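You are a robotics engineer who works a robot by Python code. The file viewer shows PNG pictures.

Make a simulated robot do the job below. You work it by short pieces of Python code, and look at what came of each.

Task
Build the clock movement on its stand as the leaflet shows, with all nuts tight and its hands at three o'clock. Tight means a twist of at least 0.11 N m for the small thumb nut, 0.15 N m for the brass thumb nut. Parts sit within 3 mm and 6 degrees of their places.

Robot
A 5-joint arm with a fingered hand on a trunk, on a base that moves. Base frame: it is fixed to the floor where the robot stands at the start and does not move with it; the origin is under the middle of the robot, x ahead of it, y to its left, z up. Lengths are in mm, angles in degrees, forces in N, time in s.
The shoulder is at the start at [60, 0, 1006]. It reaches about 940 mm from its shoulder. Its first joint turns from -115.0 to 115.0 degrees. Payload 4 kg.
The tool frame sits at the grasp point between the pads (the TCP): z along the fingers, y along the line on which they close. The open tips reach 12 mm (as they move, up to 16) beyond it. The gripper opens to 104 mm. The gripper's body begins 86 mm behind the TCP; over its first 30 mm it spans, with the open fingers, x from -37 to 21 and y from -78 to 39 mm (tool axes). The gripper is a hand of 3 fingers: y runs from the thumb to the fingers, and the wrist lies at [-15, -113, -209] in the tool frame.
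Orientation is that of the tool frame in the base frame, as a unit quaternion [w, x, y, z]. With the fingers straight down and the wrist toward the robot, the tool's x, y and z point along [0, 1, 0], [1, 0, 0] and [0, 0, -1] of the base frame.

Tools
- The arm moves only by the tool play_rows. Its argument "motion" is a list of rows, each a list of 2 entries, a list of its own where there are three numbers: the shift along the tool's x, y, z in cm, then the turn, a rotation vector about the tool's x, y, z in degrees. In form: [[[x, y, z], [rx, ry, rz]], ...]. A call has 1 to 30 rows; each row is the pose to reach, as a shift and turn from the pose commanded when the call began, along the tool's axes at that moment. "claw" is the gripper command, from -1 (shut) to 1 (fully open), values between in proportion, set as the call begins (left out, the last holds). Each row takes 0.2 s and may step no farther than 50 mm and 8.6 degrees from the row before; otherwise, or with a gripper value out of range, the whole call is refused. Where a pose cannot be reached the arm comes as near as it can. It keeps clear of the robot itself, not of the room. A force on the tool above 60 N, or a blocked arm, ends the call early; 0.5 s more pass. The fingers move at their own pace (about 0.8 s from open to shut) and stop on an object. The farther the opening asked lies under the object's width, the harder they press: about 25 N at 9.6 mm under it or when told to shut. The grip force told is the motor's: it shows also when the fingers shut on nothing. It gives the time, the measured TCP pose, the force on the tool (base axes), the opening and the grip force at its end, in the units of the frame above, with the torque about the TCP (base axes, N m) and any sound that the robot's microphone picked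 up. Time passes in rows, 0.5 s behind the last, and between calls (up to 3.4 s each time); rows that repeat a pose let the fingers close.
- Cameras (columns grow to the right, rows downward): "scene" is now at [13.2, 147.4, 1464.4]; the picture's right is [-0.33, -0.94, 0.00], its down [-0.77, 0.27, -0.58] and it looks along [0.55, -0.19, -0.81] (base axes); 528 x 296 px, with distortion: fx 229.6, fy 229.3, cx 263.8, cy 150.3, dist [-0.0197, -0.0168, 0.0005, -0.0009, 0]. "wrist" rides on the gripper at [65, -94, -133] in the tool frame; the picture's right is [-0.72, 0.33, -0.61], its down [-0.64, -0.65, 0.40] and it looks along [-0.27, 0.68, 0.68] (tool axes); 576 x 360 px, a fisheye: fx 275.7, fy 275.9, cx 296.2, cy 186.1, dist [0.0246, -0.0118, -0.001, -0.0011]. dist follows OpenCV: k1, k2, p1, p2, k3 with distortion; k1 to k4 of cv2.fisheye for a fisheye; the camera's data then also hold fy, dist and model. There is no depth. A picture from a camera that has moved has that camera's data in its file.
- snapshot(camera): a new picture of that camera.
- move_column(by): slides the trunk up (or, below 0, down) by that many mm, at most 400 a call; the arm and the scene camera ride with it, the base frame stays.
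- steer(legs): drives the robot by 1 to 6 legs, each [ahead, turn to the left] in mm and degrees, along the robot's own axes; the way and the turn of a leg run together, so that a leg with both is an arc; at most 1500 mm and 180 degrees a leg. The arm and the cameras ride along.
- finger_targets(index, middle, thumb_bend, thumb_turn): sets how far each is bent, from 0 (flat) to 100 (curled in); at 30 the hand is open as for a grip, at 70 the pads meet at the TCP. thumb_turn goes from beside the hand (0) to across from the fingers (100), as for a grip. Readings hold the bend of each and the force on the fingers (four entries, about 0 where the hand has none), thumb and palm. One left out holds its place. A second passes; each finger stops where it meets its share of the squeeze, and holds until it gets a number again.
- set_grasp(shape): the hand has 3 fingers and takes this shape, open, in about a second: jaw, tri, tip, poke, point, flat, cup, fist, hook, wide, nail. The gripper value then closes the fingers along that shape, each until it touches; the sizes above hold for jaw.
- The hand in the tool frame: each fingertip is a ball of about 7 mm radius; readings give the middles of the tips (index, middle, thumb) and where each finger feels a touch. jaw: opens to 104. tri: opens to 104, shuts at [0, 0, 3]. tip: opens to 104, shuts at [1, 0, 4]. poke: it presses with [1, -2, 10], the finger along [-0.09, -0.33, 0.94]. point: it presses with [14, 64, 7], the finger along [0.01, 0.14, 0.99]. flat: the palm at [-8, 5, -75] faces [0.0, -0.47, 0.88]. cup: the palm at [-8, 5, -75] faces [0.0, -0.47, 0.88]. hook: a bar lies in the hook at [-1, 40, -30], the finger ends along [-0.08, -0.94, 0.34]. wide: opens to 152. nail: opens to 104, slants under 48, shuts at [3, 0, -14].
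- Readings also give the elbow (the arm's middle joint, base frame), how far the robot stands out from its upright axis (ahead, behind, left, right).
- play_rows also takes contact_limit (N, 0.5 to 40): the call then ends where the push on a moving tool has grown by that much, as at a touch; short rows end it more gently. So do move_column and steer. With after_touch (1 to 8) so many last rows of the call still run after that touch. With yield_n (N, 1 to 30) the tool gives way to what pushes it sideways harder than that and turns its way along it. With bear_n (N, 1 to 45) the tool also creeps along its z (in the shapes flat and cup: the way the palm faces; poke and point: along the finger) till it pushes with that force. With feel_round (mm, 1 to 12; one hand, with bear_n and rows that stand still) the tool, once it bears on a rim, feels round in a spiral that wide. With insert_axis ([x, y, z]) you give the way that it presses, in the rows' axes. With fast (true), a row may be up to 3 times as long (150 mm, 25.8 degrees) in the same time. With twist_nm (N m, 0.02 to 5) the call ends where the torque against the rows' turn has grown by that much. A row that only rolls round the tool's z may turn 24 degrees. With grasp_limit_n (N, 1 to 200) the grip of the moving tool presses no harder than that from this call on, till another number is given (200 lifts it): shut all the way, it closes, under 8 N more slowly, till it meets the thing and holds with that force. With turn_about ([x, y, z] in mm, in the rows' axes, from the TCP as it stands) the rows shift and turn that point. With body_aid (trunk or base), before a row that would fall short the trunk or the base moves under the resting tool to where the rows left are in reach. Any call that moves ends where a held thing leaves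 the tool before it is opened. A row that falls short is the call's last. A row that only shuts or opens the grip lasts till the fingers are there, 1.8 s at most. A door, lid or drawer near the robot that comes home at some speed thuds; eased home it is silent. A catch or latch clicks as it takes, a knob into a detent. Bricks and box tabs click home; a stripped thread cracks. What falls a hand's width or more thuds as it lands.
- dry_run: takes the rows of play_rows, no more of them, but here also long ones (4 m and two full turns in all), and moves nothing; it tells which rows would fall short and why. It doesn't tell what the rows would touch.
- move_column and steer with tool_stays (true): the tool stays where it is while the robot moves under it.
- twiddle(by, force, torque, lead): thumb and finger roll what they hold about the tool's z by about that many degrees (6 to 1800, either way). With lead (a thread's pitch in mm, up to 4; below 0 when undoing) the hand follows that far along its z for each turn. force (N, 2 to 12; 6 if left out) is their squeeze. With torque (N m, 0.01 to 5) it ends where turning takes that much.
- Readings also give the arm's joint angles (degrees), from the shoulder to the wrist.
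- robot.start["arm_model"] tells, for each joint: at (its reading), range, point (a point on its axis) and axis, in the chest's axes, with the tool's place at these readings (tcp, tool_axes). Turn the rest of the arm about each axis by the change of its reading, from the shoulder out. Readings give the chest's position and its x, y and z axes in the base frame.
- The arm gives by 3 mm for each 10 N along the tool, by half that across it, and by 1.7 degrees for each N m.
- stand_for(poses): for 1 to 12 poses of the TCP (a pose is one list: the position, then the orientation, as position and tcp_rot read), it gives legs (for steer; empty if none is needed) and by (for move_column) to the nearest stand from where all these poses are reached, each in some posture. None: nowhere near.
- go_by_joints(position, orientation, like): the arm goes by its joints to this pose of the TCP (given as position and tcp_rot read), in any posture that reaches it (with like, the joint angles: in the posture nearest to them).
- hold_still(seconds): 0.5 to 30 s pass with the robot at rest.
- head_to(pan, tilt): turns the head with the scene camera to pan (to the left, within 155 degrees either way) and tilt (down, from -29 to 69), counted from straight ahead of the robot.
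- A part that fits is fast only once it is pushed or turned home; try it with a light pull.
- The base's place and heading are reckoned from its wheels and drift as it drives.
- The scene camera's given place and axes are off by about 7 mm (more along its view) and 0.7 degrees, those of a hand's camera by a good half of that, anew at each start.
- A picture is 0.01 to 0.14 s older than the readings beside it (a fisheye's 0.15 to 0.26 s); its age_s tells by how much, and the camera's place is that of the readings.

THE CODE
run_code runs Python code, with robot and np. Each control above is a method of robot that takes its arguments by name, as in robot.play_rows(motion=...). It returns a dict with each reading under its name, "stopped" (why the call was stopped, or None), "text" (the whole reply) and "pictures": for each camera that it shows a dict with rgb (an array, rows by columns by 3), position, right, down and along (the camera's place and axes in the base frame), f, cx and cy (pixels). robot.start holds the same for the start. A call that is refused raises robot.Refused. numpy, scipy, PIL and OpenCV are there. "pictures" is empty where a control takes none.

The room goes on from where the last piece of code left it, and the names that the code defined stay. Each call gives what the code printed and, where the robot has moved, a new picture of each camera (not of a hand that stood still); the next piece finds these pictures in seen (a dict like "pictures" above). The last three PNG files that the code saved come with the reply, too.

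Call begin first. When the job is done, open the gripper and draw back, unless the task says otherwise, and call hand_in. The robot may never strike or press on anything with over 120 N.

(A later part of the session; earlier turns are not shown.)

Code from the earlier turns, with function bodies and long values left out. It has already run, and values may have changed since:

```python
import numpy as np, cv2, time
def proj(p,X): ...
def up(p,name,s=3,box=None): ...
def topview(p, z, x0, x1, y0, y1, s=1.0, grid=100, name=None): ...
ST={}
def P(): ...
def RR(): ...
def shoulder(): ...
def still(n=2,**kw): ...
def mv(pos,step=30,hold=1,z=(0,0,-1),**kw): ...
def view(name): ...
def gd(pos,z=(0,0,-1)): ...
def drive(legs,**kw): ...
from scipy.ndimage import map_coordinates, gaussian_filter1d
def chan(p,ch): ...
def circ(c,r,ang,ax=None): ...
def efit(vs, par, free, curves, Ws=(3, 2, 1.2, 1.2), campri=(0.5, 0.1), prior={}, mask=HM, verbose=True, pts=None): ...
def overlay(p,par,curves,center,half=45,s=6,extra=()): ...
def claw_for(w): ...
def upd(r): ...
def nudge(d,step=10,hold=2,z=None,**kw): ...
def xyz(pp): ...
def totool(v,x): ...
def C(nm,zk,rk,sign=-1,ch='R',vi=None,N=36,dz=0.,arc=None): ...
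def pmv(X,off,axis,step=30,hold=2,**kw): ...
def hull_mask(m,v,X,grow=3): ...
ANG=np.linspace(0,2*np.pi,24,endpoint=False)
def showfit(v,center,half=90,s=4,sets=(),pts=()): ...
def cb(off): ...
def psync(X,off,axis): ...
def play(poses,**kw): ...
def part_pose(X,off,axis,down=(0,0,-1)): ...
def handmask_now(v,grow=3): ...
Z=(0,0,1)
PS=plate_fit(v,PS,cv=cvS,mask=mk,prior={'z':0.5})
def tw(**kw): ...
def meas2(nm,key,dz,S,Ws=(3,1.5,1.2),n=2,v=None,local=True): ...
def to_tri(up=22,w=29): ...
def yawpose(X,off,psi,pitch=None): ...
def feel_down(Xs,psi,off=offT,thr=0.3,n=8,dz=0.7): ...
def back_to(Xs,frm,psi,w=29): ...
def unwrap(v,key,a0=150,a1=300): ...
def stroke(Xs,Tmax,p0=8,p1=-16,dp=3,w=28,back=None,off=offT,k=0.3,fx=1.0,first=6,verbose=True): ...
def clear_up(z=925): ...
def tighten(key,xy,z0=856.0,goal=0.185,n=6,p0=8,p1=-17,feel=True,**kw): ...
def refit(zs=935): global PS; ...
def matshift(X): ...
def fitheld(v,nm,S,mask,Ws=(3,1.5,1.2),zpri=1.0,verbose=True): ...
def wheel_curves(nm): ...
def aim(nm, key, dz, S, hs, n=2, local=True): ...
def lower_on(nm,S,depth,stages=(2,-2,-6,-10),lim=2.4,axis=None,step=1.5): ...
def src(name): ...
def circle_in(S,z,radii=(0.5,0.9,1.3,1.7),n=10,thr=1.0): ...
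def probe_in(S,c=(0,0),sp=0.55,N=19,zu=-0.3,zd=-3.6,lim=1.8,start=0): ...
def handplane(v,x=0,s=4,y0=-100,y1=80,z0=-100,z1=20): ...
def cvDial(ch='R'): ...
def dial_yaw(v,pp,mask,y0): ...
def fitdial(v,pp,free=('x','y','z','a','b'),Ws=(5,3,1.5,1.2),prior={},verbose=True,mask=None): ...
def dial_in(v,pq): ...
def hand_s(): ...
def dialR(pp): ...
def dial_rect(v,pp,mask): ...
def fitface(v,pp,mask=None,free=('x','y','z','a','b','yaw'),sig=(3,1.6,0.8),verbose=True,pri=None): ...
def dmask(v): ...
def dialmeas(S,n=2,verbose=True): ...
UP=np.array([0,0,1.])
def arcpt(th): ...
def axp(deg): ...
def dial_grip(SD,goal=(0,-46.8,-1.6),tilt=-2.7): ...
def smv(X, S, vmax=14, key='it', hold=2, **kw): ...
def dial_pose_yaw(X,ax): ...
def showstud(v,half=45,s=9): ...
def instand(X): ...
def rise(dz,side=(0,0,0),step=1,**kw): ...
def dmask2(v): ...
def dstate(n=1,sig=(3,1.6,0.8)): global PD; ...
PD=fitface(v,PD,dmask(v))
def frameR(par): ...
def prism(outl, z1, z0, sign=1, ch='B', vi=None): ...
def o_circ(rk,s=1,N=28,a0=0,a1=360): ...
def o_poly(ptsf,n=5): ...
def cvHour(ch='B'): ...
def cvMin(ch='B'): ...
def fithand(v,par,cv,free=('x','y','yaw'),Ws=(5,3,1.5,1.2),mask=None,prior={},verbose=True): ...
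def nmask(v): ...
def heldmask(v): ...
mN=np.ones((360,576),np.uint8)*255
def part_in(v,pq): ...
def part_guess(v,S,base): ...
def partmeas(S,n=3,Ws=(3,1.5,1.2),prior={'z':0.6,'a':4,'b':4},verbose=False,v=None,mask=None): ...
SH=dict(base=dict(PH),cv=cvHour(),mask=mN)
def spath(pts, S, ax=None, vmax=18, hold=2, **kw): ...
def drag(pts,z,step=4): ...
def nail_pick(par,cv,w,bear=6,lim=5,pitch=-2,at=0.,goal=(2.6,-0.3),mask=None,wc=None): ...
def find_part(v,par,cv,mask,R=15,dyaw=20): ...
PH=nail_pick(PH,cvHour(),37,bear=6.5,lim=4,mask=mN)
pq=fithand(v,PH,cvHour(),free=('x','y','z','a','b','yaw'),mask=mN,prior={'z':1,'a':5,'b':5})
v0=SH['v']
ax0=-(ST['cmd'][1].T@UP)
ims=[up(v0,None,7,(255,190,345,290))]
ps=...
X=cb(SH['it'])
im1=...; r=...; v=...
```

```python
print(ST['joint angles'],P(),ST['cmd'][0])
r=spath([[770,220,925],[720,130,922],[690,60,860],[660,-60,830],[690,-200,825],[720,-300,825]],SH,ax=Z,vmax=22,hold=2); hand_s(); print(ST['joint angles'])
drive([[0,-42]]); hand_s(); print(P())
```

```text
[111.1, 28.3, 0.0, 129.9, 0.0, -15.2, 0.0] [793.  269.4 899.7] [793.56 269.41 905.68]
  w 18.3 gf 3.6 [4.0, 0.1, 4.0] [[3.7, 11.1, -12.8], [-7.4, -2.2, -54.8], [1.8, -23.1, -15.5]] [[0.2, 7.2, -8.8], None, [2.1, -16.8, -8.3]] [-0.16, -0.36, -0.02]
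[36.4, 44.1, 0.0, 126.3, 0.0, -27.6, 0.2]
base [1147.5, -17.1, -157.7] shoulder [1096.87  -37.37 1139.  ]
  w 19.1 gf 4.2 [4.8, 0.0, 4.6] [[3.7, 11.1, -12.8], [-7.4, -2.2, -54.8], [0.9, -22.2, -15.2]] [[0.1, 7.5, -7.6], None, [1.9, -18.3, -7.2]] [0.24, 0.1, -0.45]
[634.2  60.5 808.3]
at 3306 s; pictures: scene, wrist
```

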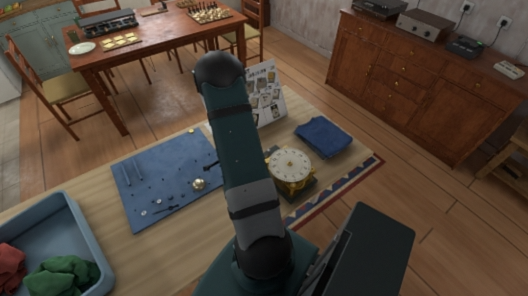

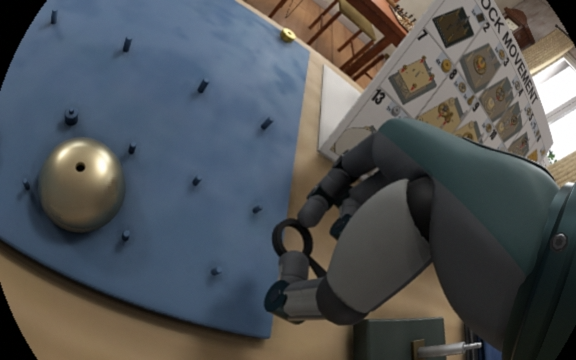

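```python
psync(cb(SH['it']),SH['it'],Z)
r=spath([[650,80,850],[700,130,918],[795,305,915]],SH,ax=Z,vmax=20,hold=3); hand_s(); print(ST['joint angles'],P(),ST['cmd'][0])
def nailmask(v,S=None,grow=3):
    m=mN.copy(); m=cv2.erode(m,np.ones((2*grow+1,2*grow+1),np.uint8)); m[handmask_now(v,1)==0]=0
    cv2.fillPoly(m,[np.array([(300,250),(335,225),(360,200),(576,200),(576,360),(440,300),(350,328),(300,328)])],0)
    if S is not None:
        pq=part_guess(v,S,S['base'])
        for c in S['cv']: hull_mask(m,v,c[0](pq,v)[0],3)
    return m
v=view(n=3); PD.update(x=815,y=273,z=868,a=0,b=0,yaw=188); PD=fitface(v,PD,nailmask(v,SH),sig=(5,3,1.6,0.8))
SH['d']=np.array([np.sin(np.radians(-107)),np.cos(np.radians(-107)),0]); SH['ax']=axp(0.); partmeas(SH,v=v,verbose=True,Ws=(2.5,1.5,1.2))
save(np.hstack([overlay(v,SH['pq'],cvHour(),xyz(SH['pq']),55,8),showfit(v,xyz(PD),110,4,[(PD,cvDial(),(255,0,0))],[(xyz(PD)+[[0,0,28.3],[0,0,14]],(0,255,255))])]),'a.png')
```

```text
w 18.7 gf 4.3 [3.2, 0.0, 3.1] [[4.1, 11.2, -12.7], [-7.4, -2.2, -54.8], [0.9, -22.2, -15.2]] [[1.3, 6.5, -8.5], None, [4.4, -18.4, -8.3]] [0.1, -0.02, 0.01]
[73.4, 27.0, 0.0, 131.8, 0.0, -15.9, -0.1] [792.8 312.9 903. ] [794.04 312.49 902.68]
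  face {'x': 813.01, 'y': 272.66, 'z': 869.02, 'a': -0.27, 'b': 0.07, 'yaw': 188.5} corr 0.98 7700
x=794.14±0.18 y=304.14±0.51 z=915.03±0.59 a=0.77±1.85 b=-0.07±1.13 yaw=28.10±4.90 | n 23 med 0.17
  in tool [  4.84  -7.09 -12.19] axis deg [0.62 0.57] pointer -101.1 world yaw 28.1 tilt 0.8 -0.1
at 3311 s; pictures: scene, wrist, a.png
```

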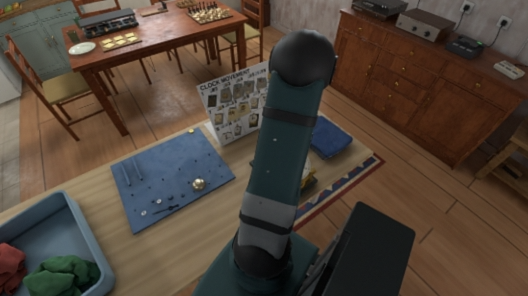

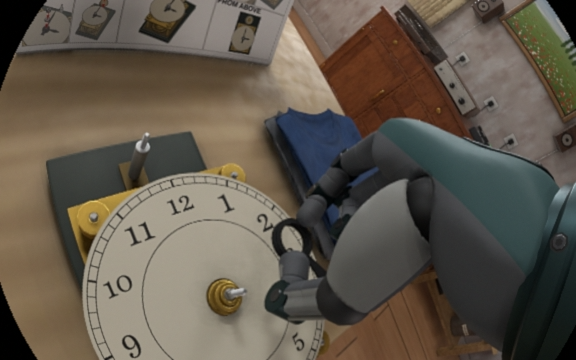

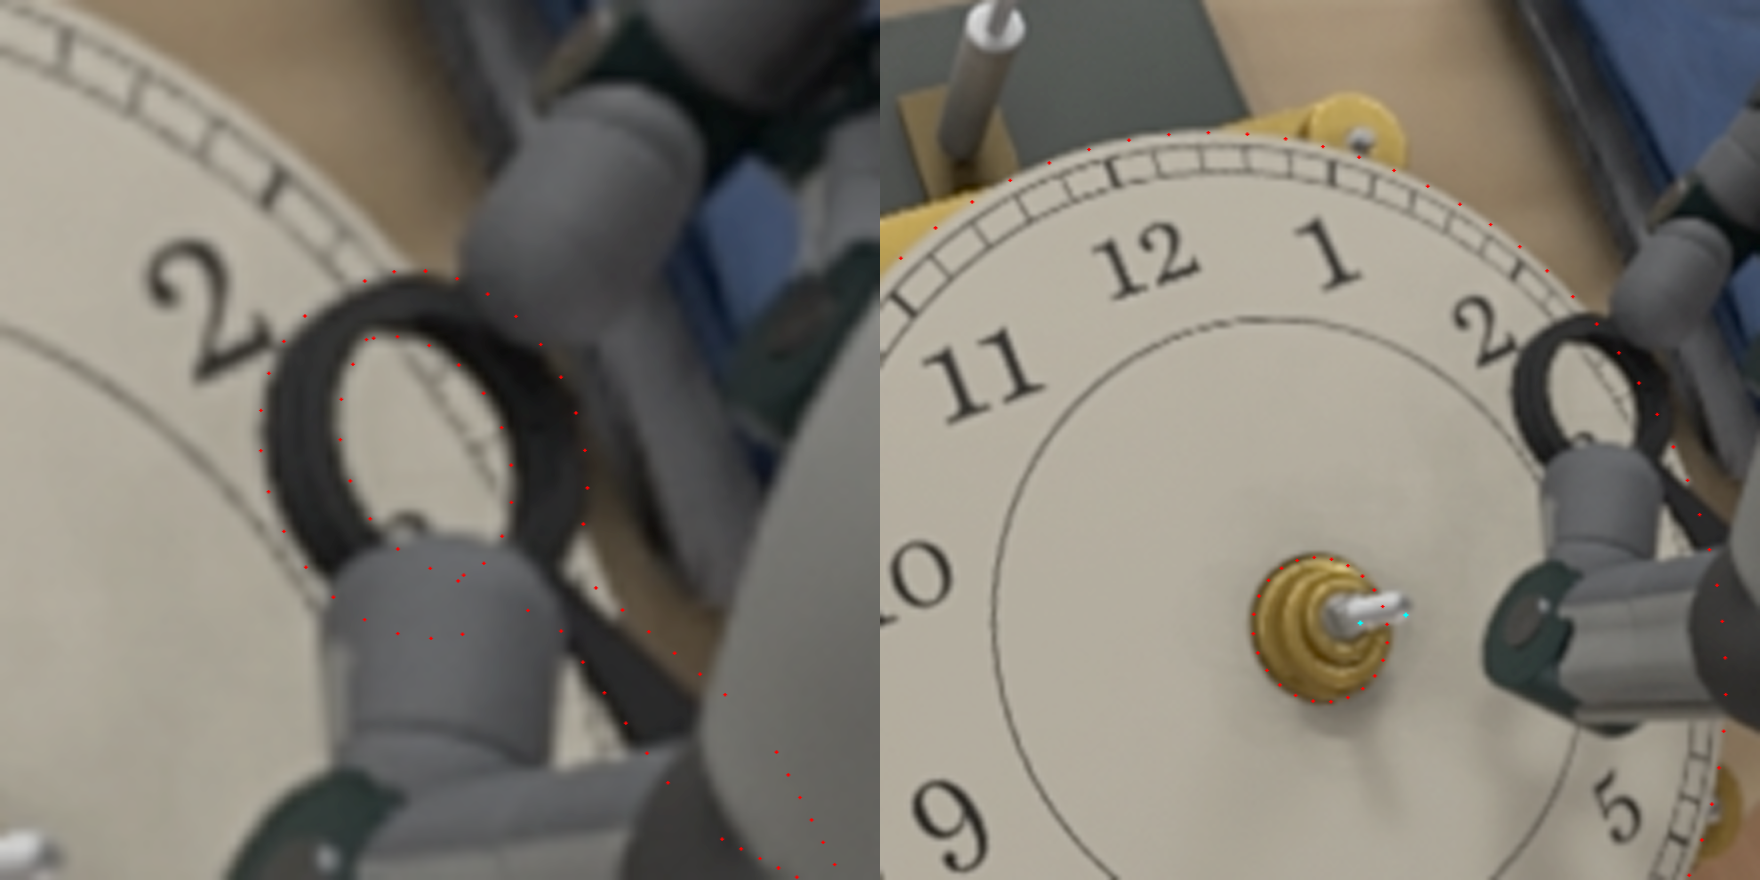

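```python
def cvHourD(ch='B'): return [prism(o_circ('ro',1,64,14,346),0,'h',1,ch),prism(o_circ('ri',-1,56),0,'h',1,ch),prism(o_poly(lambda p:[(15,p['w0']+0.32),(p['lm'],p['wm'])],12),'t0','t1',1,ch)]
mH=np.ones((360,576),np.uint8)*255
cv2.fillPoly(mH,[np.array([(277,258),(282,250),(292,247),(302,249),(309,257),(311,282),(320,280),(326,262),(335,235),(360,200),(576,100),(576,360),(255,360),(262,285),(277,275)]),np.array([(295,214),(300,200),(330,160),(380,115),(576,100),(360,200),(335,215),(322,222),(312,229),(303,227)])],0)
SH.update(cv=cvHourD(),mask=mH); SH['d']=np.array([np.sin(np.radians(-107)),np.cos(np.radians(-107)),0])
PS.update(x=PD['x'],y=PD['y'],yaw=PD['yaw'])
CC=np.array([PD['x'],PD['y'],868.5])   # dial centre, top face
def dial_now(v,S=None):
    p=fitface(v,PD,nailmask(v,S),free=('x','y','z','yaw'),sig=(2,0.8),verbose=False); return p
pmv(CC+[-12,20,40],SH['it'],Z,step=8,hold=3); partmeas(SH,verbose=True,prior={'z':0.3,'a':3,'b':3}); im1=overlay(SH['v'],SH['pq'],SH['cv'],xyz(SH['pq']),45,9); p=dial_now(SH['v'],SH); print(xyz(p),p['yaw'])
SH['ax']=np.array(SH['ax'])*[.6,.6,1]
pmv(CC+[0,0,37],SH['it'],SH['ax'],step=6,hold=3); v=view(n=3); p=dial_now(v,SH); d=xyz(p)-totool(v,SH['it']); print(d)
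X=cb(SH['it'])+[d[0],d[1],0]; X[2]=cb(SH['it'])[2]+d[2]+17
r=pmv(X,SH['it'],SH['ax'],step=3,hold=3,contact_limit=2.2); hand_s(); v=view(n=3); p=dial_now(v,SH); d=xyz(p)-totool(v,SH['it']); print(d)
def showstack(v,p,S,half=45,s=9):
    c=xyz(p); pq=part_guess(v,S,S['base'])
    return showfit(v,c+[0,0,12],half,s,[(pq,S['cv'],(255,0,0))],[(circ(c+[0,0,7],9.1,ANG),(0,255,0)),(circ(c+[0,0,10],6,ANG[::2]),(0,255,0)),(circ(c+[0,0,28.3],2,ANG[::3]),(0,255,255))])
save(np.hstack([im1,showstack(v,p,SH)]),'a.png')
```

```text
x=799.95±0.10 y=292.89±0.25 z=908.96±0.29 a=0.21±0.80 b=1.06±0.43 yaw=25.01±0.74 | n 95 med 0.22
  in tool [  4.73  -7.   -12.01] axis deg [ 0.9  -0.66] pointer -104.3 world yaw 25.0 tilt 0.2 1.1
[811.68 272.64 869.26] 188.5910325458726
[ -1.44  -0.11 -37.88]
  w 18.1 gf 3.7 [3.7, 0.0, 3.6] [[2.4, 12.0, -12.7], [-7.4, -2.2, -54.8], [0.7, -23.2, -15.1]] [[0.0, 6.8, -7.6], None, [-2.0, -17.1, -7.7]] [-0.19, 0.31, -0.15]
[  0.42   0.16 -15.84]
at 3316 s; pictures: scene, wrist, a.png
```

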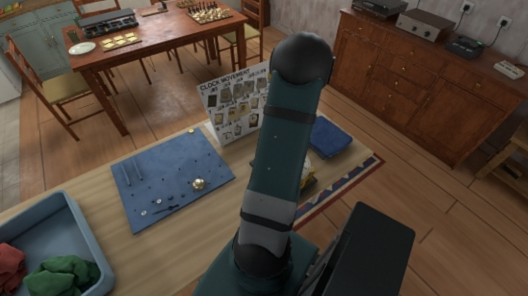

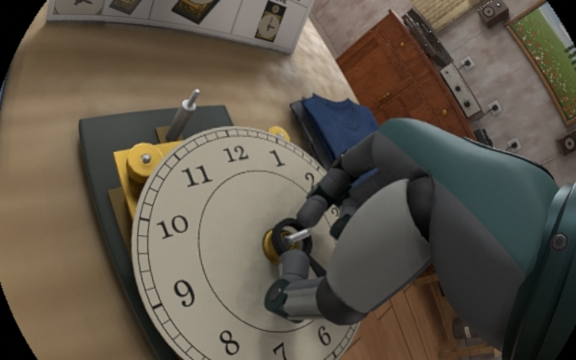

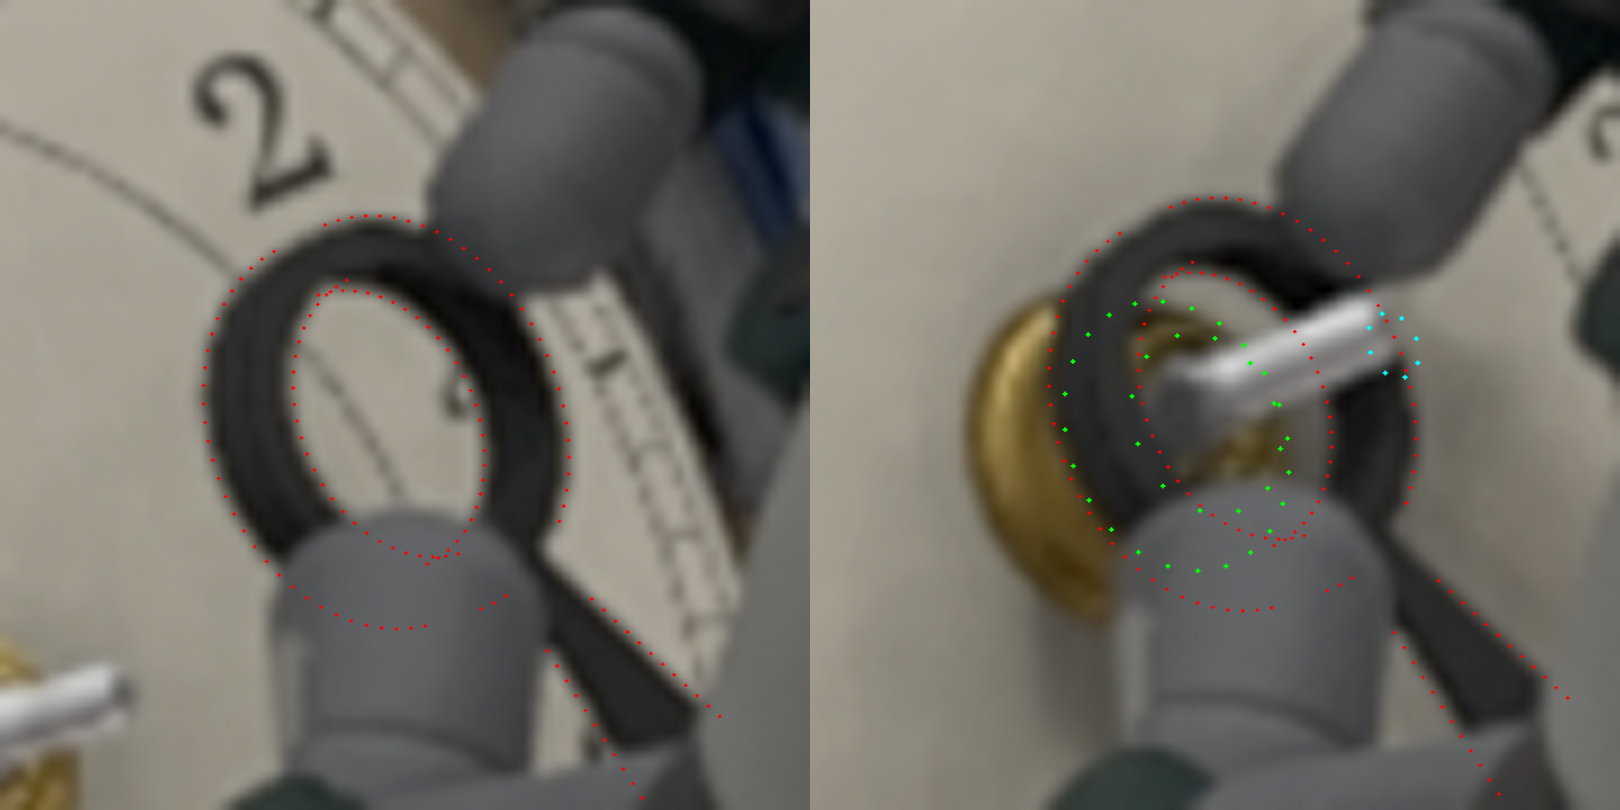

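```python
def localfit(v,p,S,extra=(),verbose=True,free=('x','y'),hole=True,stud=(16,26),pri=2):
    m=S['mask'].copy() if S else handmask_now(v,1)
    ms=m.copy()
    if S:
        pq=part_guess(v,S,S['base'])
        for c in S['cv']: hull_mask(m,v,c[0](pq,v)[0],2)
    pp=dict(p,rh=11.75); cvs=[]
    if hole:
        pp,_,_,O=efit([v],pp,list(free),[C('','z','rh',1,'B',None,72)],Ws=(4,2.5,1.5,1.2),campri=None,mask=m,prior={'x':pri,'y':pri},verbose=verbose)
    return pp
pl=localfit(v,p,SH); print(xyz(pl)-xyz(p))
# stud: centre line in the picture
def studoff(v,c,h0=17,h1=25):
    a=proj(v,c+[0,0,h0])[0]; b=proj(v,c+[0,0,h1])[0]; t=(b-a)/np.linalg.norm(b-a); n=np.array([-t[1],t[0]])
    s=np.arange(-12,12.01,0.25); pts=(a+(b-a)*np.linspace(0,1,12)[:,None])[:,None]+n*s[None,:,None]
    pr=map_coordinates(chan(v,'L'),[pts[...,1],pts[...,0]],order=3).mean(0)
    return s,pr
s,pr=studoff(v,xyz(p),21,24.5); print(np.round(pr[::4]).astype(int))
save(np.hstack([showstack(v,pl,SH),showfit(v,xyz(pl)+[0,0,12],45,9,[(dict(pl,rh=11.75),cvDial()[1:],(255,0,0))])]),'a.png')
```

```text
x=811.79±0.12 y=271.97±0.09 | n 26 med 0.06
[-0.23 -0.4   0.  ]
[  9   6   4   3  10  60 149 196 166 127 100  96 107  86  40  15  13  14  12  12  12  14  17  20  22]
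at 3316 s; pictures: a.png
```

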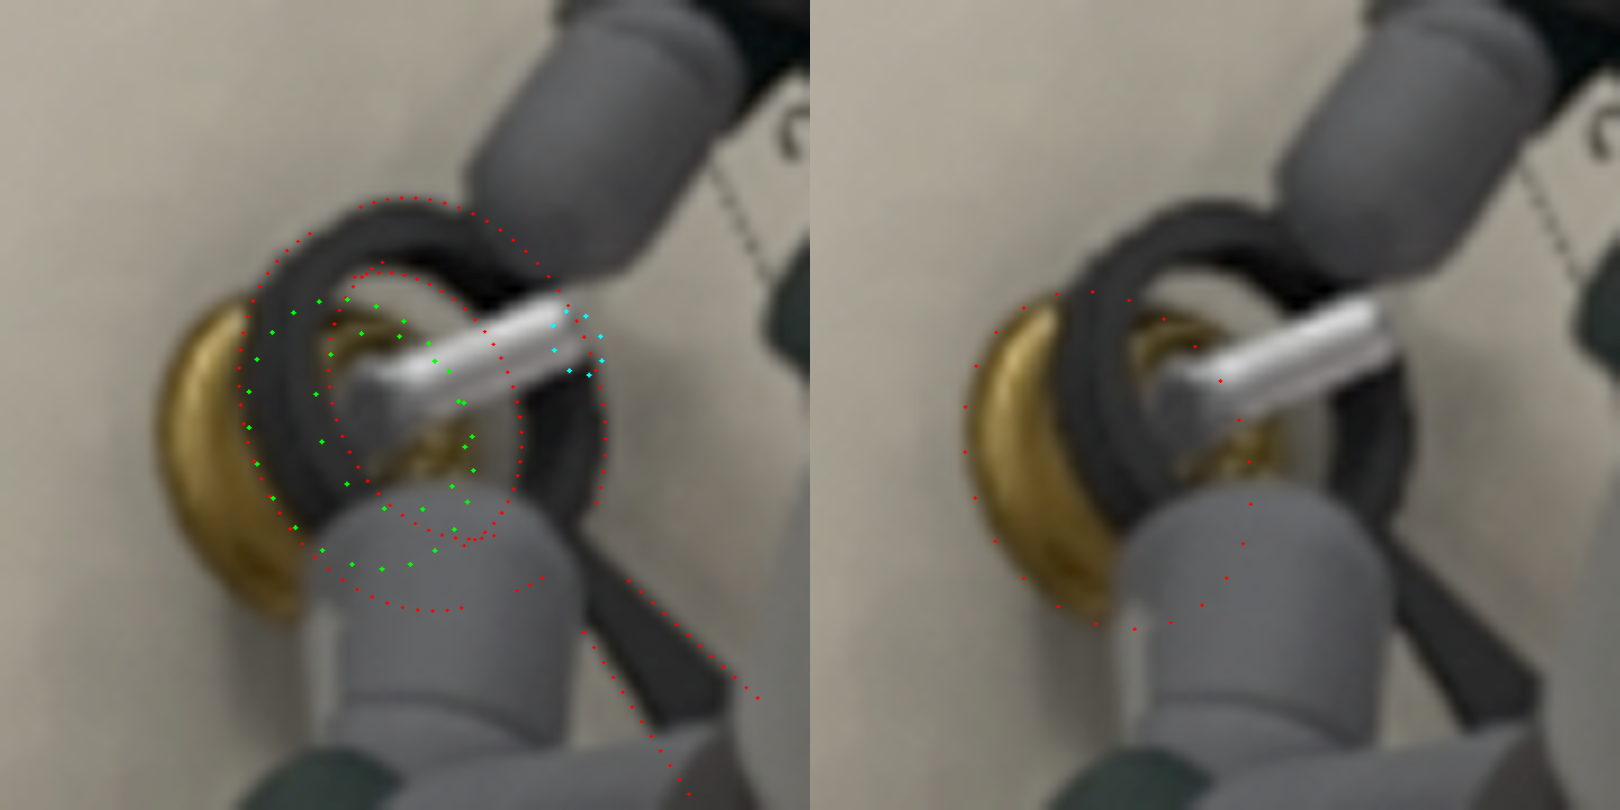

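```python
av=np.radians(188.55); ev=np.array([np.cos(av),np.sin(av),0]); eu=np.array([np.sin(av),-np.cos(av),0])
AOFF=-0.5*eu+1.0*ev
partmeas(SH,v=v,verbose=True,prior={'z':0.2,'a':1,'b':1},Ws=(1.5,1.2)) if False else None
d=xyz(p)+AOFF-totool(v,SH['it']); SH['ax']=np.array([0.005,-0.005,1.]); SH['bot']=SH['it']+[0,0,4.2]
SH['T']=cb(SH['it'])+d+[0,0,7.0]   # pipe top, for the ring's bottom
print(SH['T'],cb(SH['bot']))
pmv(SH['T']+[0,0,2.5],SH['bot'],SH['ax'],step=2,hold=2,contact_limit=2.5)
def soft_down(S,z0,z1,dz=0.6,thr=0.9,n=3,verbose=True):
    # step down without a contact limit, reading the mean force
    X=cb(S['bot'])
    for z in np.arange(z0,z1-0.01,-dz):
        play([part_pose([X[0],X[1],S['T'][2]+z],S['bot'],S['ax'])]*(n+1)); F=np.array(ST['mean force'])
        if verbose: print('   z %.1f'%z,F,[ST['finger forces'][i] for i in(0,4)])
        if F[2]>thr: return z,False
    return z,True
print(soft_down(SH,1,-4.4,dz=0.9))
v=view(n=3); p=dial_now(v,SH); print(xyz(p)-totool(v,SH['it'])); save(np.hstack([showstack(v,dict(p,x=p['x']+AOFF[0],y=p['y']+AOFF[1]),SH),showfit(v,xyz(p)+[0,0,12],45,9)]),'a.png')
```

```text
[811.07 272.06 875.78] [811.58 272.6  880.42]
   z 1.0 [0.01 0.16 1.44] [4.6, 4.4]
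(np.float64(1.0), False)
[  0.37   0.13 -13.08]
at 3318 s; pictures: scene, wrist, a.png
```

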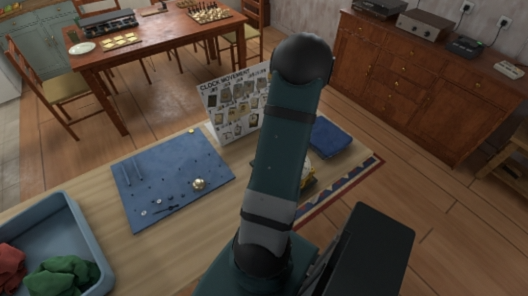

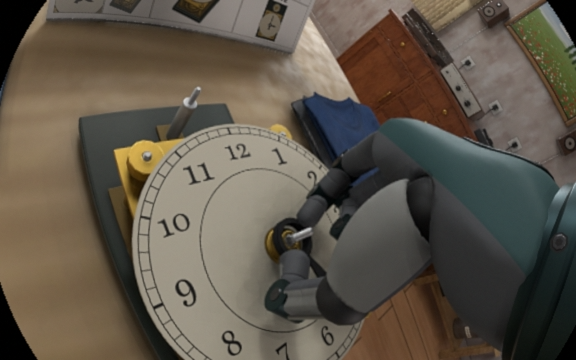

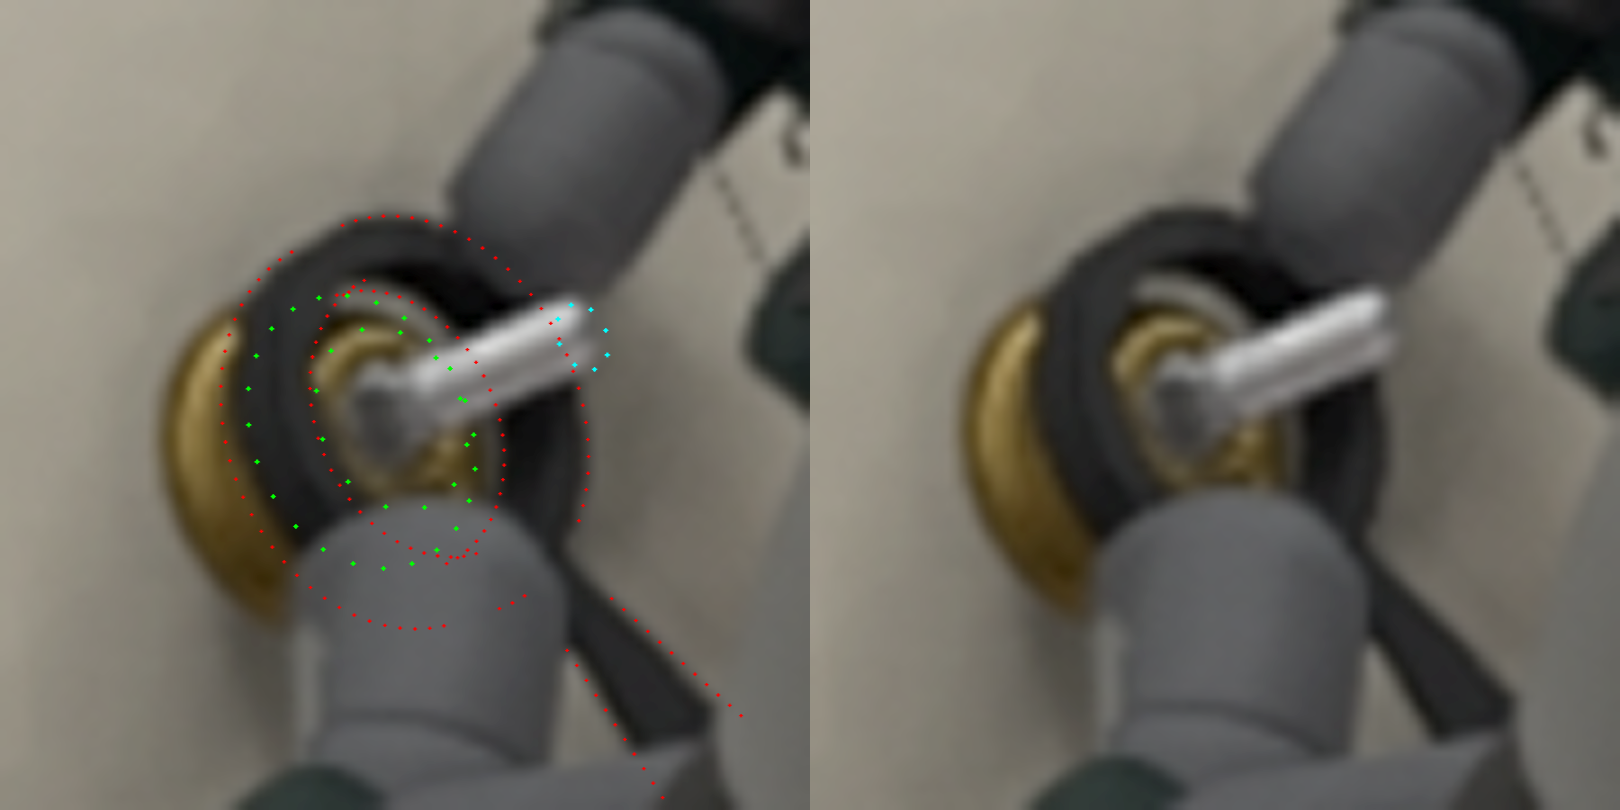

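```python
T=SH['T'].copy(); pmv(cb(SH['bot'])+[0,0,1.5],SH['bot'],SH['ax'],hold=1)
SH['it']=np.array([3.85,-5.75,-10.25]); SH['bot']=SH['it']+[0,0,4.2]
pmv(T+[0,0,1.2],SH['bot'],SH['ax'],step=1,hold=3); v=view(n=3); p=dial_now(v,SH); d=xyz(p)+AOFF-totool(v,SH['it']); print(d)
im1=showstack(v,dict(p,x=p['x']+AOFF[0],y=p['y']+AOFF[1]),SH)
print(soft_down(SH,0.2,-4.0,dz=0.7))
v=view(n=3); p=dial_now(v,SH); print(xyz(p)+AOFF-totool(v,SH['it'])); save(np.hstack([im1,showstack(v,dict(p,x=p['x']+AOFF[0],y=p['y']+AOFF[1]),SH)]),'a.png')
```

```text
[ -0.39   0.19 -12.2 ]
   z 0.2 [ 0.14 -0.22 -0.16] [4.2, 4.0]
   z -0.5 [-0.15 -0.03 -0.04] [4.1, 4.1]
   z -1.2 [0.   0.14 0.22] [4.7, 4.8]
   z -1.9 [-0.09 -0.1  -0.01] [4.7, 4.6]
   z -2.6 [ 0.21  0.15 -0.31] [4.8, 4.8]
   z -3.3 [0.11 0.24 0.6 ] [4.9, 5.3]
   z -4.0 [-0.27 -0.26  0.39] [5.0, 5.2]
(np.float64(-3.999999999999999), True)
[-0.49 -0.08 -7.71]
at 3326 s; pictures: scene, wrist, a.png
```

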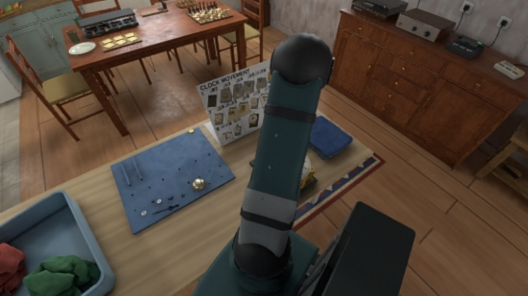

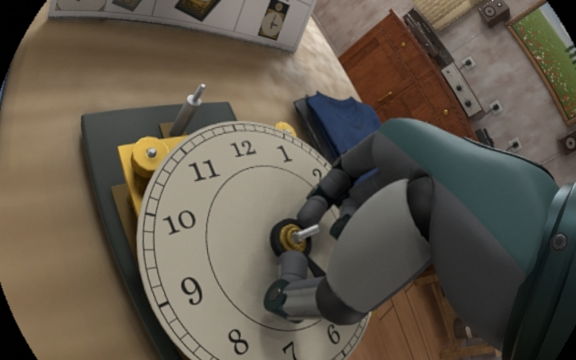

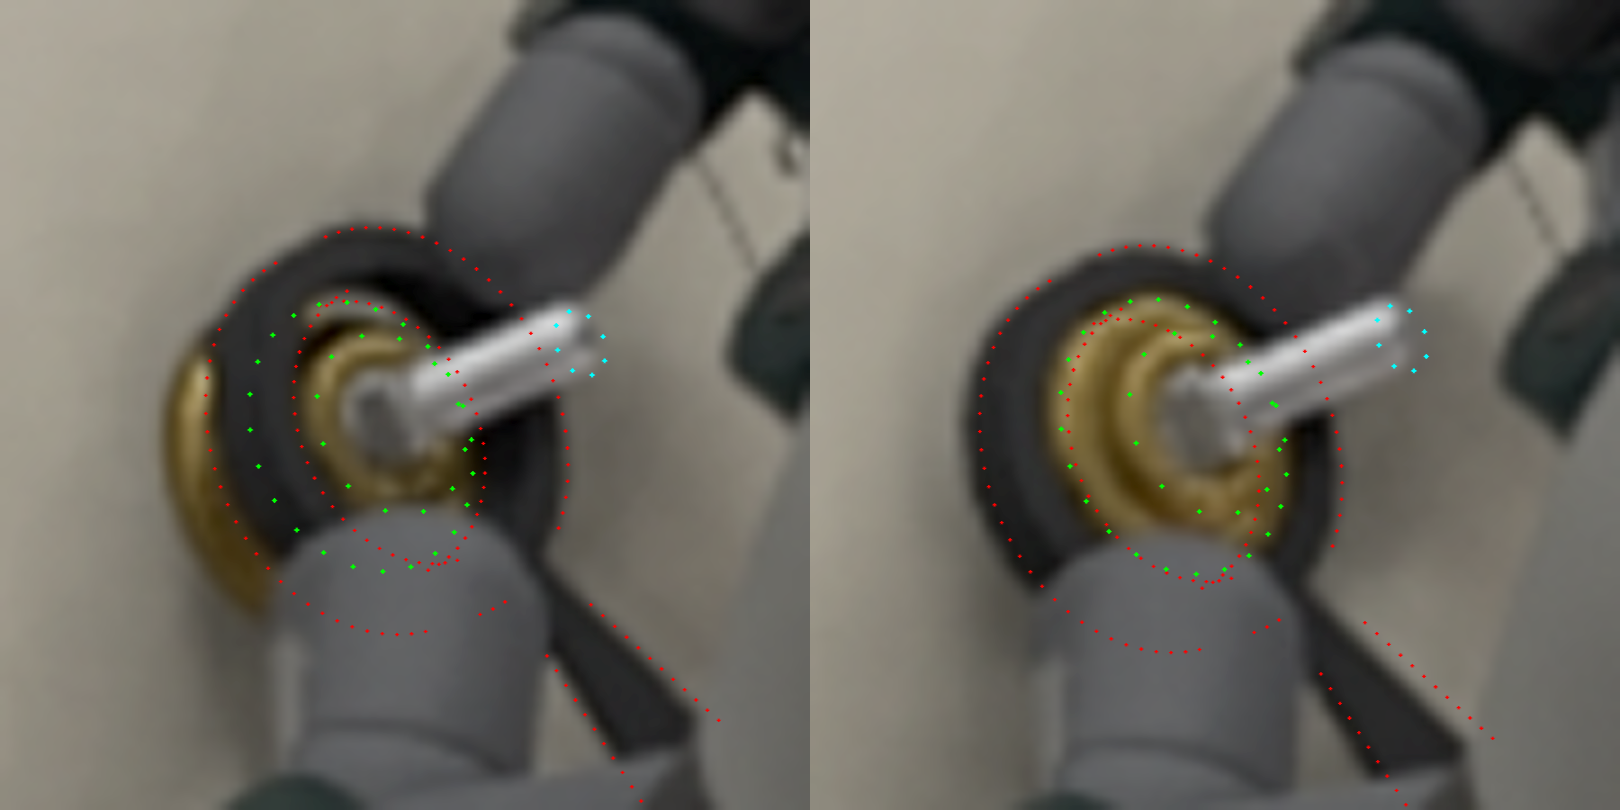

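```python
print(soft_down(SH,-4.6,-6.4,dz=0.6,thr=1.2))
rise(0.5); still(4,claw=claw_for(34)); hand_s(); rise(35,step=5,contact_limit=4)
gd(CC+[-25,35,50]); still(2); v=view(n=4); p=fitface(v,PD,nailmask(v),free=('x','y','z','yaw'),sig=(2,0.8)); A=xyz(p)+AOFF
PH2=dict(PH,x=A[0],y=A[1],z=A[2]+5.7,a=0,b=0,yaw=20)
save(np.hstack([topview(v,A[2]+4,A[0]-70,A[0]+70,A[1]-70,A[1]+70,s=6,grid=0),cv2.resize(showfit(v,A+[0,0,8],45,9),(840,840))]),'a.png')
```

```text
z -4.6 [0.09 0.01 0.62] [4.8, 4.8]
   z -5.2 [-0.03 -0.25  0.73] [4.8, 4.7]
   z -5.8 [-0.48  0.11  2.59] [5.9, 5.2]
(np.float64(-5.799999999999999), False)
  w 35.5 gf 0.0 [0.0, 0.1, 0.0] [[1.3, 25.9, -14.5], [-8.2, -3.2, -48.0], [2.4, -25.0, -15.4]] None [-0.13, -0.01, 0.76]
  face {'x': 812.05, 'y': 271.83, 'z': 868.98, 'a': -0.27, 'b': 0.07, 'yaw': 188.52} corr 0.98 8079
at 3334 s; pictures: scene, wrist, a.png
```

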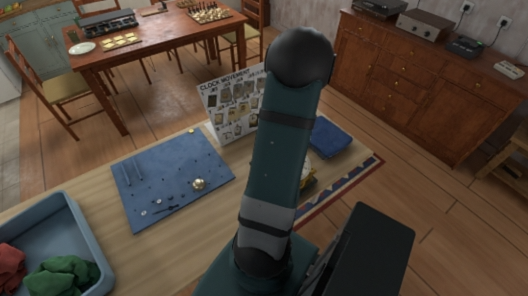

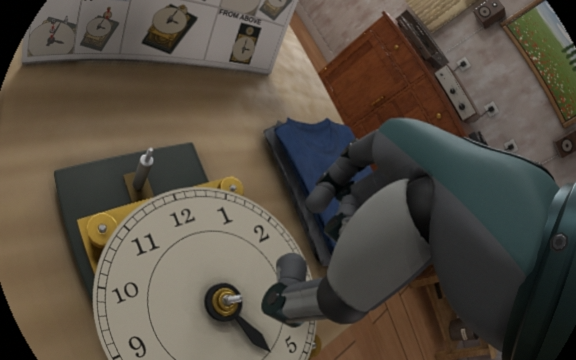

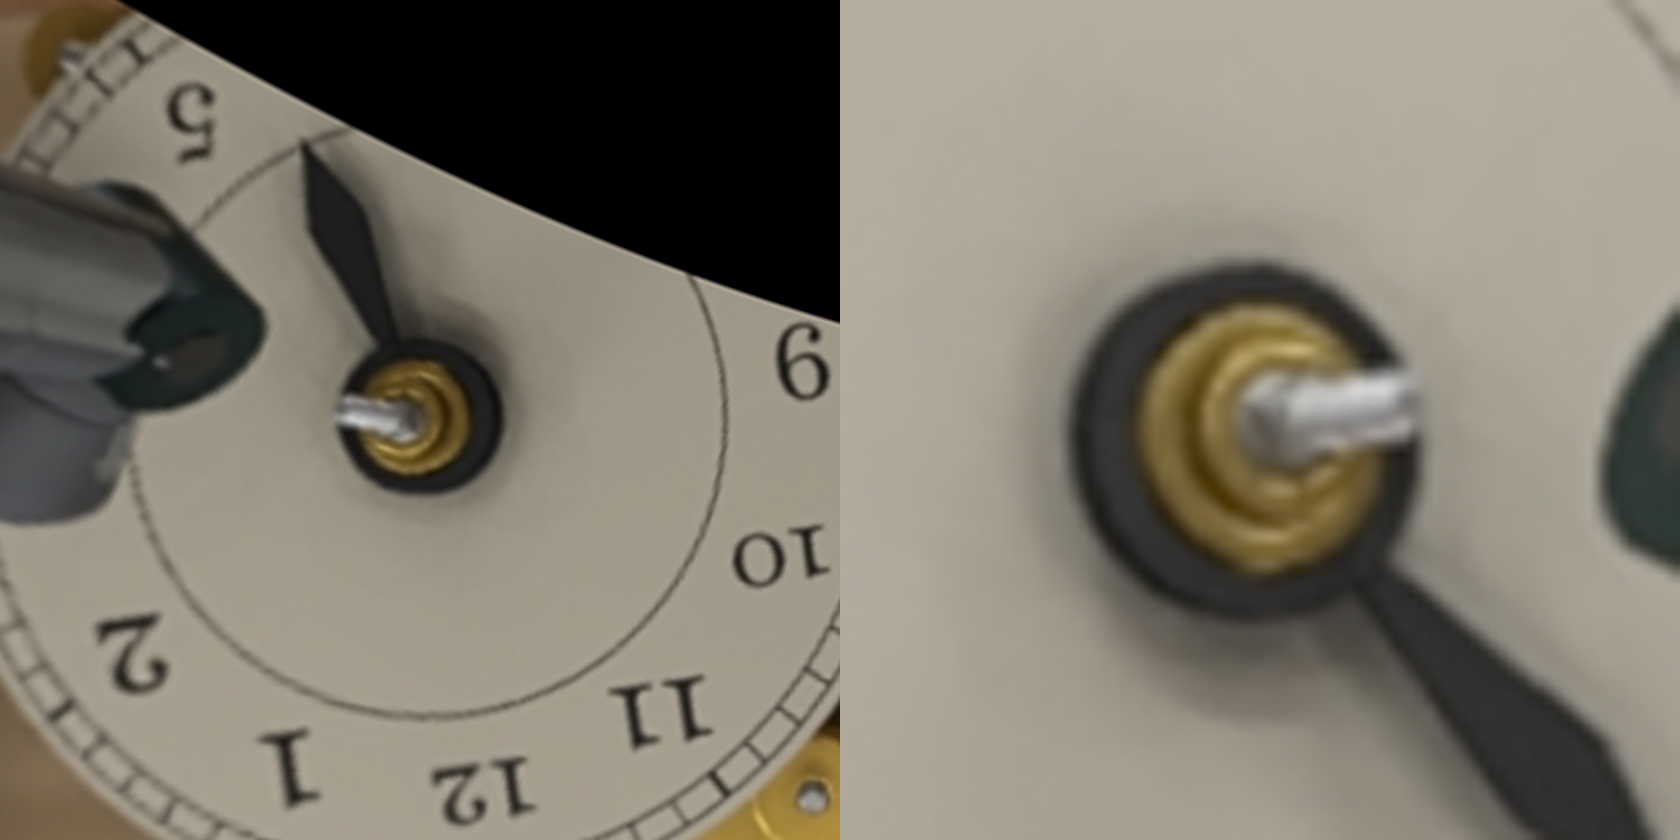

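```python
PH2.update(yaw=22); PH2=fithand(v,PH2,cvHour(),free=('x','y','yaw'),prior={'x':.5,'y':.5})
nudge([0,0,20],hold=0); upd(robot.set_grasp(shape='point')); still(7); offI=np.array(ST['fingertips'][0]); hand_s()
def pol(c,r,a,z): return np.array([c[0]+r*np.cos(np.radians(a)),c[1]+r*np.sin(np.radians(a)),z])
a0=PH2['yaw']-30
pmv(pol(A,37,a0,925),offI,Z,step=20,hold=0); psync(pol(A,37,a0,900),offI,Z); pmv(pol(A,37,a0,880),offI,Z,step=4,hold=1,contact_limit=3)
r=pmv(pol(A,37,a0,872),offI,Z,step=0.7,hold=2,contact_limit=2); still(3); hand_s(); zd=cb(offI)[2]; print(zd)
zp=zd+1.3
pmv(pol(A,37,a0,zp),offI,Z,hold=1)
ps=[part_pose(pol(A,37,a,zp),offI,Z) for a in np.arange(a0,70.1,3.5)]; r=play(ps+ps[-1:]*2,contact_limit=3); hand_s()
v=view(n=3); save(topview(v,A[2]+4,A[0]-70,A[0]+70,A[1]-70,A[1]+70,s=6,grid=0),'a.png')
```

```text
x=811.69±0.09 y=271.23±0.10 yaw=22.86±0.20 | n 60 med 0.12
  w 96.1 gf 0.0 [0.1, 0.0, 0.0] [[14.1, 61.8, 0.1], [-9.4, -7.8, -57.0], [16.8, 30.9, -27.4]] None [-0.07, -0.11, -0.04]
Traceback (most recent call last):
  File "code396", line 5, in <module>
    pmv(pol(A,37,a0,925),offI,Z,step=20,hold=0); psync(pol(A,37,a0,900),offI,Z); pmv(pol(A,37,a0,880),offI,Z,step=4,hold=1,contact_limit=3)
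    ~~~^^^^^^^^^^^^^^^^^^^^^^^^^^^^^^^^^^^^^^^^
IKErr: [800.55 300.6  930.74] 0.0 [ 74.98  13.57 146.26 -16.83   0.  ]
at 3338 s; pictures: scene, wrist
```

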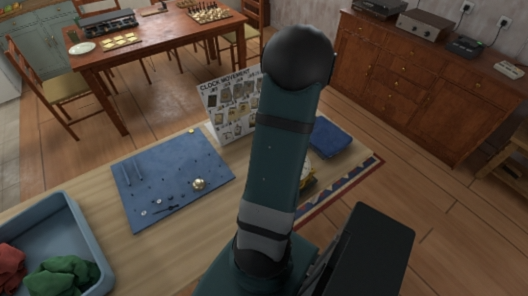

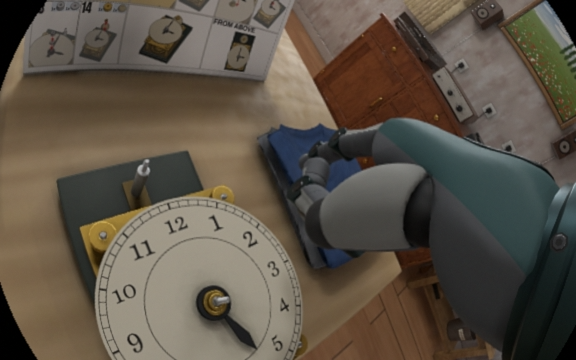

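```python
upd(robot.move_column(by=170.)); ST['cmd']=(P(),RR()); print(shoulder(),P())
psync(pol(A,37,a0,990),offI,Z); pmv(pol(A,37,a0,905),offI,Z,step=15,hold=3); v=view(n=2)
p=fitface(v,PD,dmask(v),free=('x','y','z','yaw'),sig=(3,2,0.8)); A=xyz(p)+AOFF+(ST['cmd'][0]-v['tool'][0]); print(A)
pmv(pol(A,37,a0,880),offI,Z,step=4,hold=1,contact_limit=3)
r=pmv(pol(A,37,a0,872),offI,Z,step=0.7,hold=2,contact_limit=2); still(3); hand_s(); zd=cb(offI)[2]; print(zd)
zp=zd+1.3
pmv(pol(A,37,a0,zp),offI,Z,hold=1)
ps=[part_pose(pol(A,37,a,zp),offI,Z) for a in np.arange(a0,68.1,3.5)]; r=play(ps+ps[-1:]*2,contact_limit=3); hand_s()
v=view(n=3); save(topview(v,A[2]+4,A[0]-70,A[0]+70,A[1]-70,A[1]+70,s=6,grid=0),'a.png')
```

```text
[1097.07  -39.17 1308.2 ] [ 787.2  308.  1107.4]
Traceback (most recent call last):
  File "code397", line 2, in <module>
    psync(pol(A,37,a0,990),offI,Z); pmv(pol(A,37,a0,905),offI,Z,step=15,hold=3); v=view(n=2)
    ~~~~~^^^^^^^^^^^^^^^^^^^^^^^^^
IKErr: [847.85 266.59 990.  ] 23.6 [ 77.38  38.11 147.   -40.39  -0.54]
at 3341 s; pictures: scene, wrist
```

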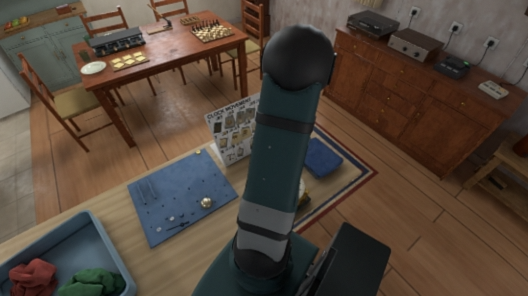

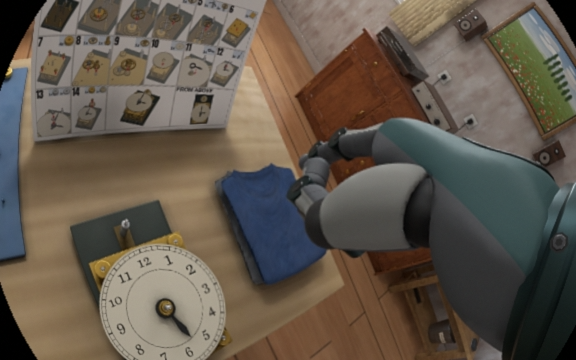

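```python
gd(np.array([787,308,1100.])); mv([787,308,925],step=30,hold=0); pmv(pol(A,37,a0,915),offI,Z,step=15,hold=0); psync(pol(A,37,a0,905),offI,Z); still(3); v=view(n=2)
p=fitface(v,PD,dmask(v),free=('x','y','z','yaw'),sig=(3,2,0.8)); A=xyz(p)+AOFF+(ST['cmd'][0]-v['tool'][0]); print(A)
pmv(pol(A,37,a0,880),offI,Z,step=4,hold=1,contact_limit=3)
r=pmv(pol(A,37,a0,872),offI,Z,step=0.7,hold=2,contact_limit=2); still(3); hand_s(); zd=cb(offI)[2]; print(zd)
zp=zd+1.3
pmv(pol(A,37,a0,zp),offI,Z,hold=1)
ps=[part_pose(pol(A,37,a,zp),offI,Z) for a in np.arange(a0,68.1,3.5)]; r=play(ps+ps[-1:]*2,contact_limit=3); hand_s()
v=view(n=3); save(topview(v,A[2]+4,A[0]-70,A[0]+70,A[1]-70,A[1]+70,s=6,grid=0),'a.png')
```

```text
face {'x': 811.6, 'y': 272.03, 'z': 868.53, 'a': -0.27, 'b': 0.07, 'yaw': 188.5} corr 0.93 12242
[810.85 270.99 868.18]
  w 0.0 gf 0.1 [1.7, 0.0, 0.0] [[14.0, 62.4, -0.1], [-9.4, -7.8, -57.0], [16.8, 30.9, -27.4]] [[14.8, 63.5, 5.9], None, None] [1.26, -0.45, 1.85]
871.9999999999998
  w 95.9 gf 0.1 [0.3, 0.0, 0.0] [[14.0, 62.4, -0.1], [-9.4, -7.8, -57.0], [16.8, 30.9, -27.4]] None [-0.18, -0.23, -0.06]
at 3358 s; pictures: scene, wrist, a.png
```

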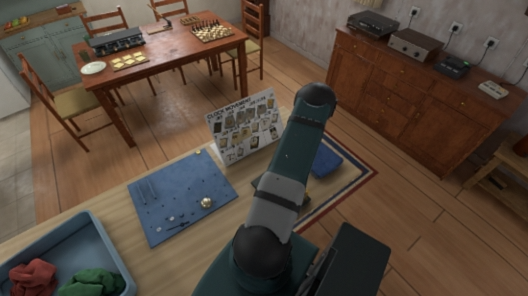

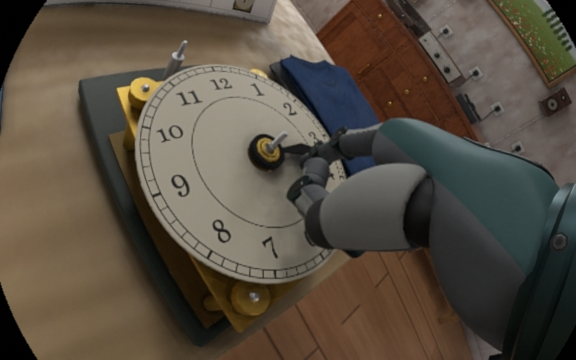

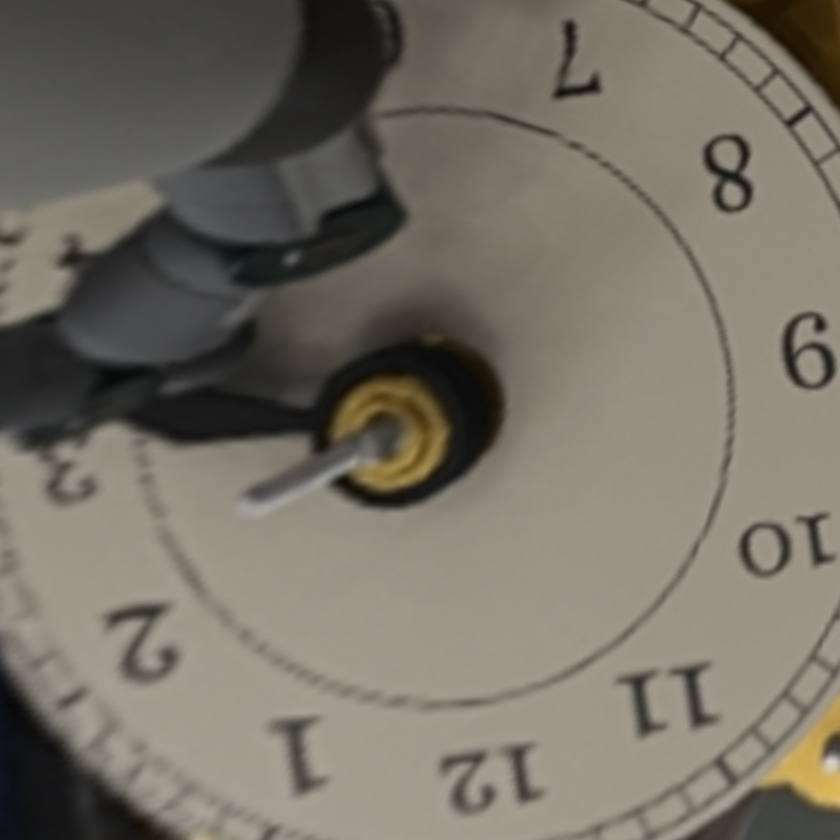

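```python
mP=np.ones((360,576),np.uint8)*255
cv2.fillPoly(mP,[np.array([(286,196),(300,172),(299,160),(308,150),(320,139),(345,125),(380,115),(576,100),(576,360),(440,300),(350,258),(310,250),(298,220)])],0)
def hour_now(v,yaw,mask,cv=None):
    p=fitface(v,PD,cv2.erode(mask,np.ones((7,7),np.uint8))&(handmask_now(v,0)|(mask*0+255)),free=('x','y','z','yaw'),sig=(2,0.8),verbose=False); A_=xyz(p)+AOFF
    ph=dict(PH,x=A_[0],y=A_[1],z=A_[2]+5.3,a=0,b=0,yaw=yaw)
    ph=fithand(v,ph,cvHourD()[:1]+cvHourD()[2:],free=('x','y','yaw'),mask=mask,prior={'x':.7,'y':.7},Ws=(4,2.5,1.5,1.2),verbose=False)
    print('  hour hand',round(ph['yaw']-(p['yaw']-90),1),'deg from 3; off centre',(xyz(ph)-A_).round(1)); return ph,p
ph,p=hour_now(v,87,mP); al=66.4; im=[overlay(v,ph,cvHourD(),xyz(ph),50,8)]
for k in range(3):
    err=ph['yaw']-(p['yaw']-90)
    if err>-1.0: break
    da=-err-(2 if err<-5 else 0.2); ps=[part_pose(pol(A,37,a,zp),offI,Z) for a in np.linspace(al,al+da,5)[1:]]; al+=da; play(ps+ps[-1:]*2); v=view(n=2); ph,p=hour_now(v,ph['yaw']+da,mP)
ps=[part_pose(pol(A,37,al-a,zp+h),offI,Z) for a,h in((2,0),(5,0),(8,2),(9,8),(9,20),(9,35),(9,45),(9,45))]; play(ps)
v=view(n=3); ph,p=hour_now(v,ph['yaw'],mP); im.append(overlay(v,ph,cvHourD(),xyz(ph),50,8)); save(np.hstack(im),'a.png')
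```

```text
hour hand -9.1 deg from 3; off centre [0.8 0.9 5.3]
  hour hand -2.0 deg from 3; off centre [0.8 0.9 5.3]
  hour hand -2.3 deg from 3; off centre [0.7 0.9 5.3]
  hour hand 0.3 deg from 3; off centre [0.7 1.  5.3]
  hour hand -0.8 deg from 3; off centre [-0.3  2.5  5.3]
at 3364 s; pictures: scene, wrist, a.png
```

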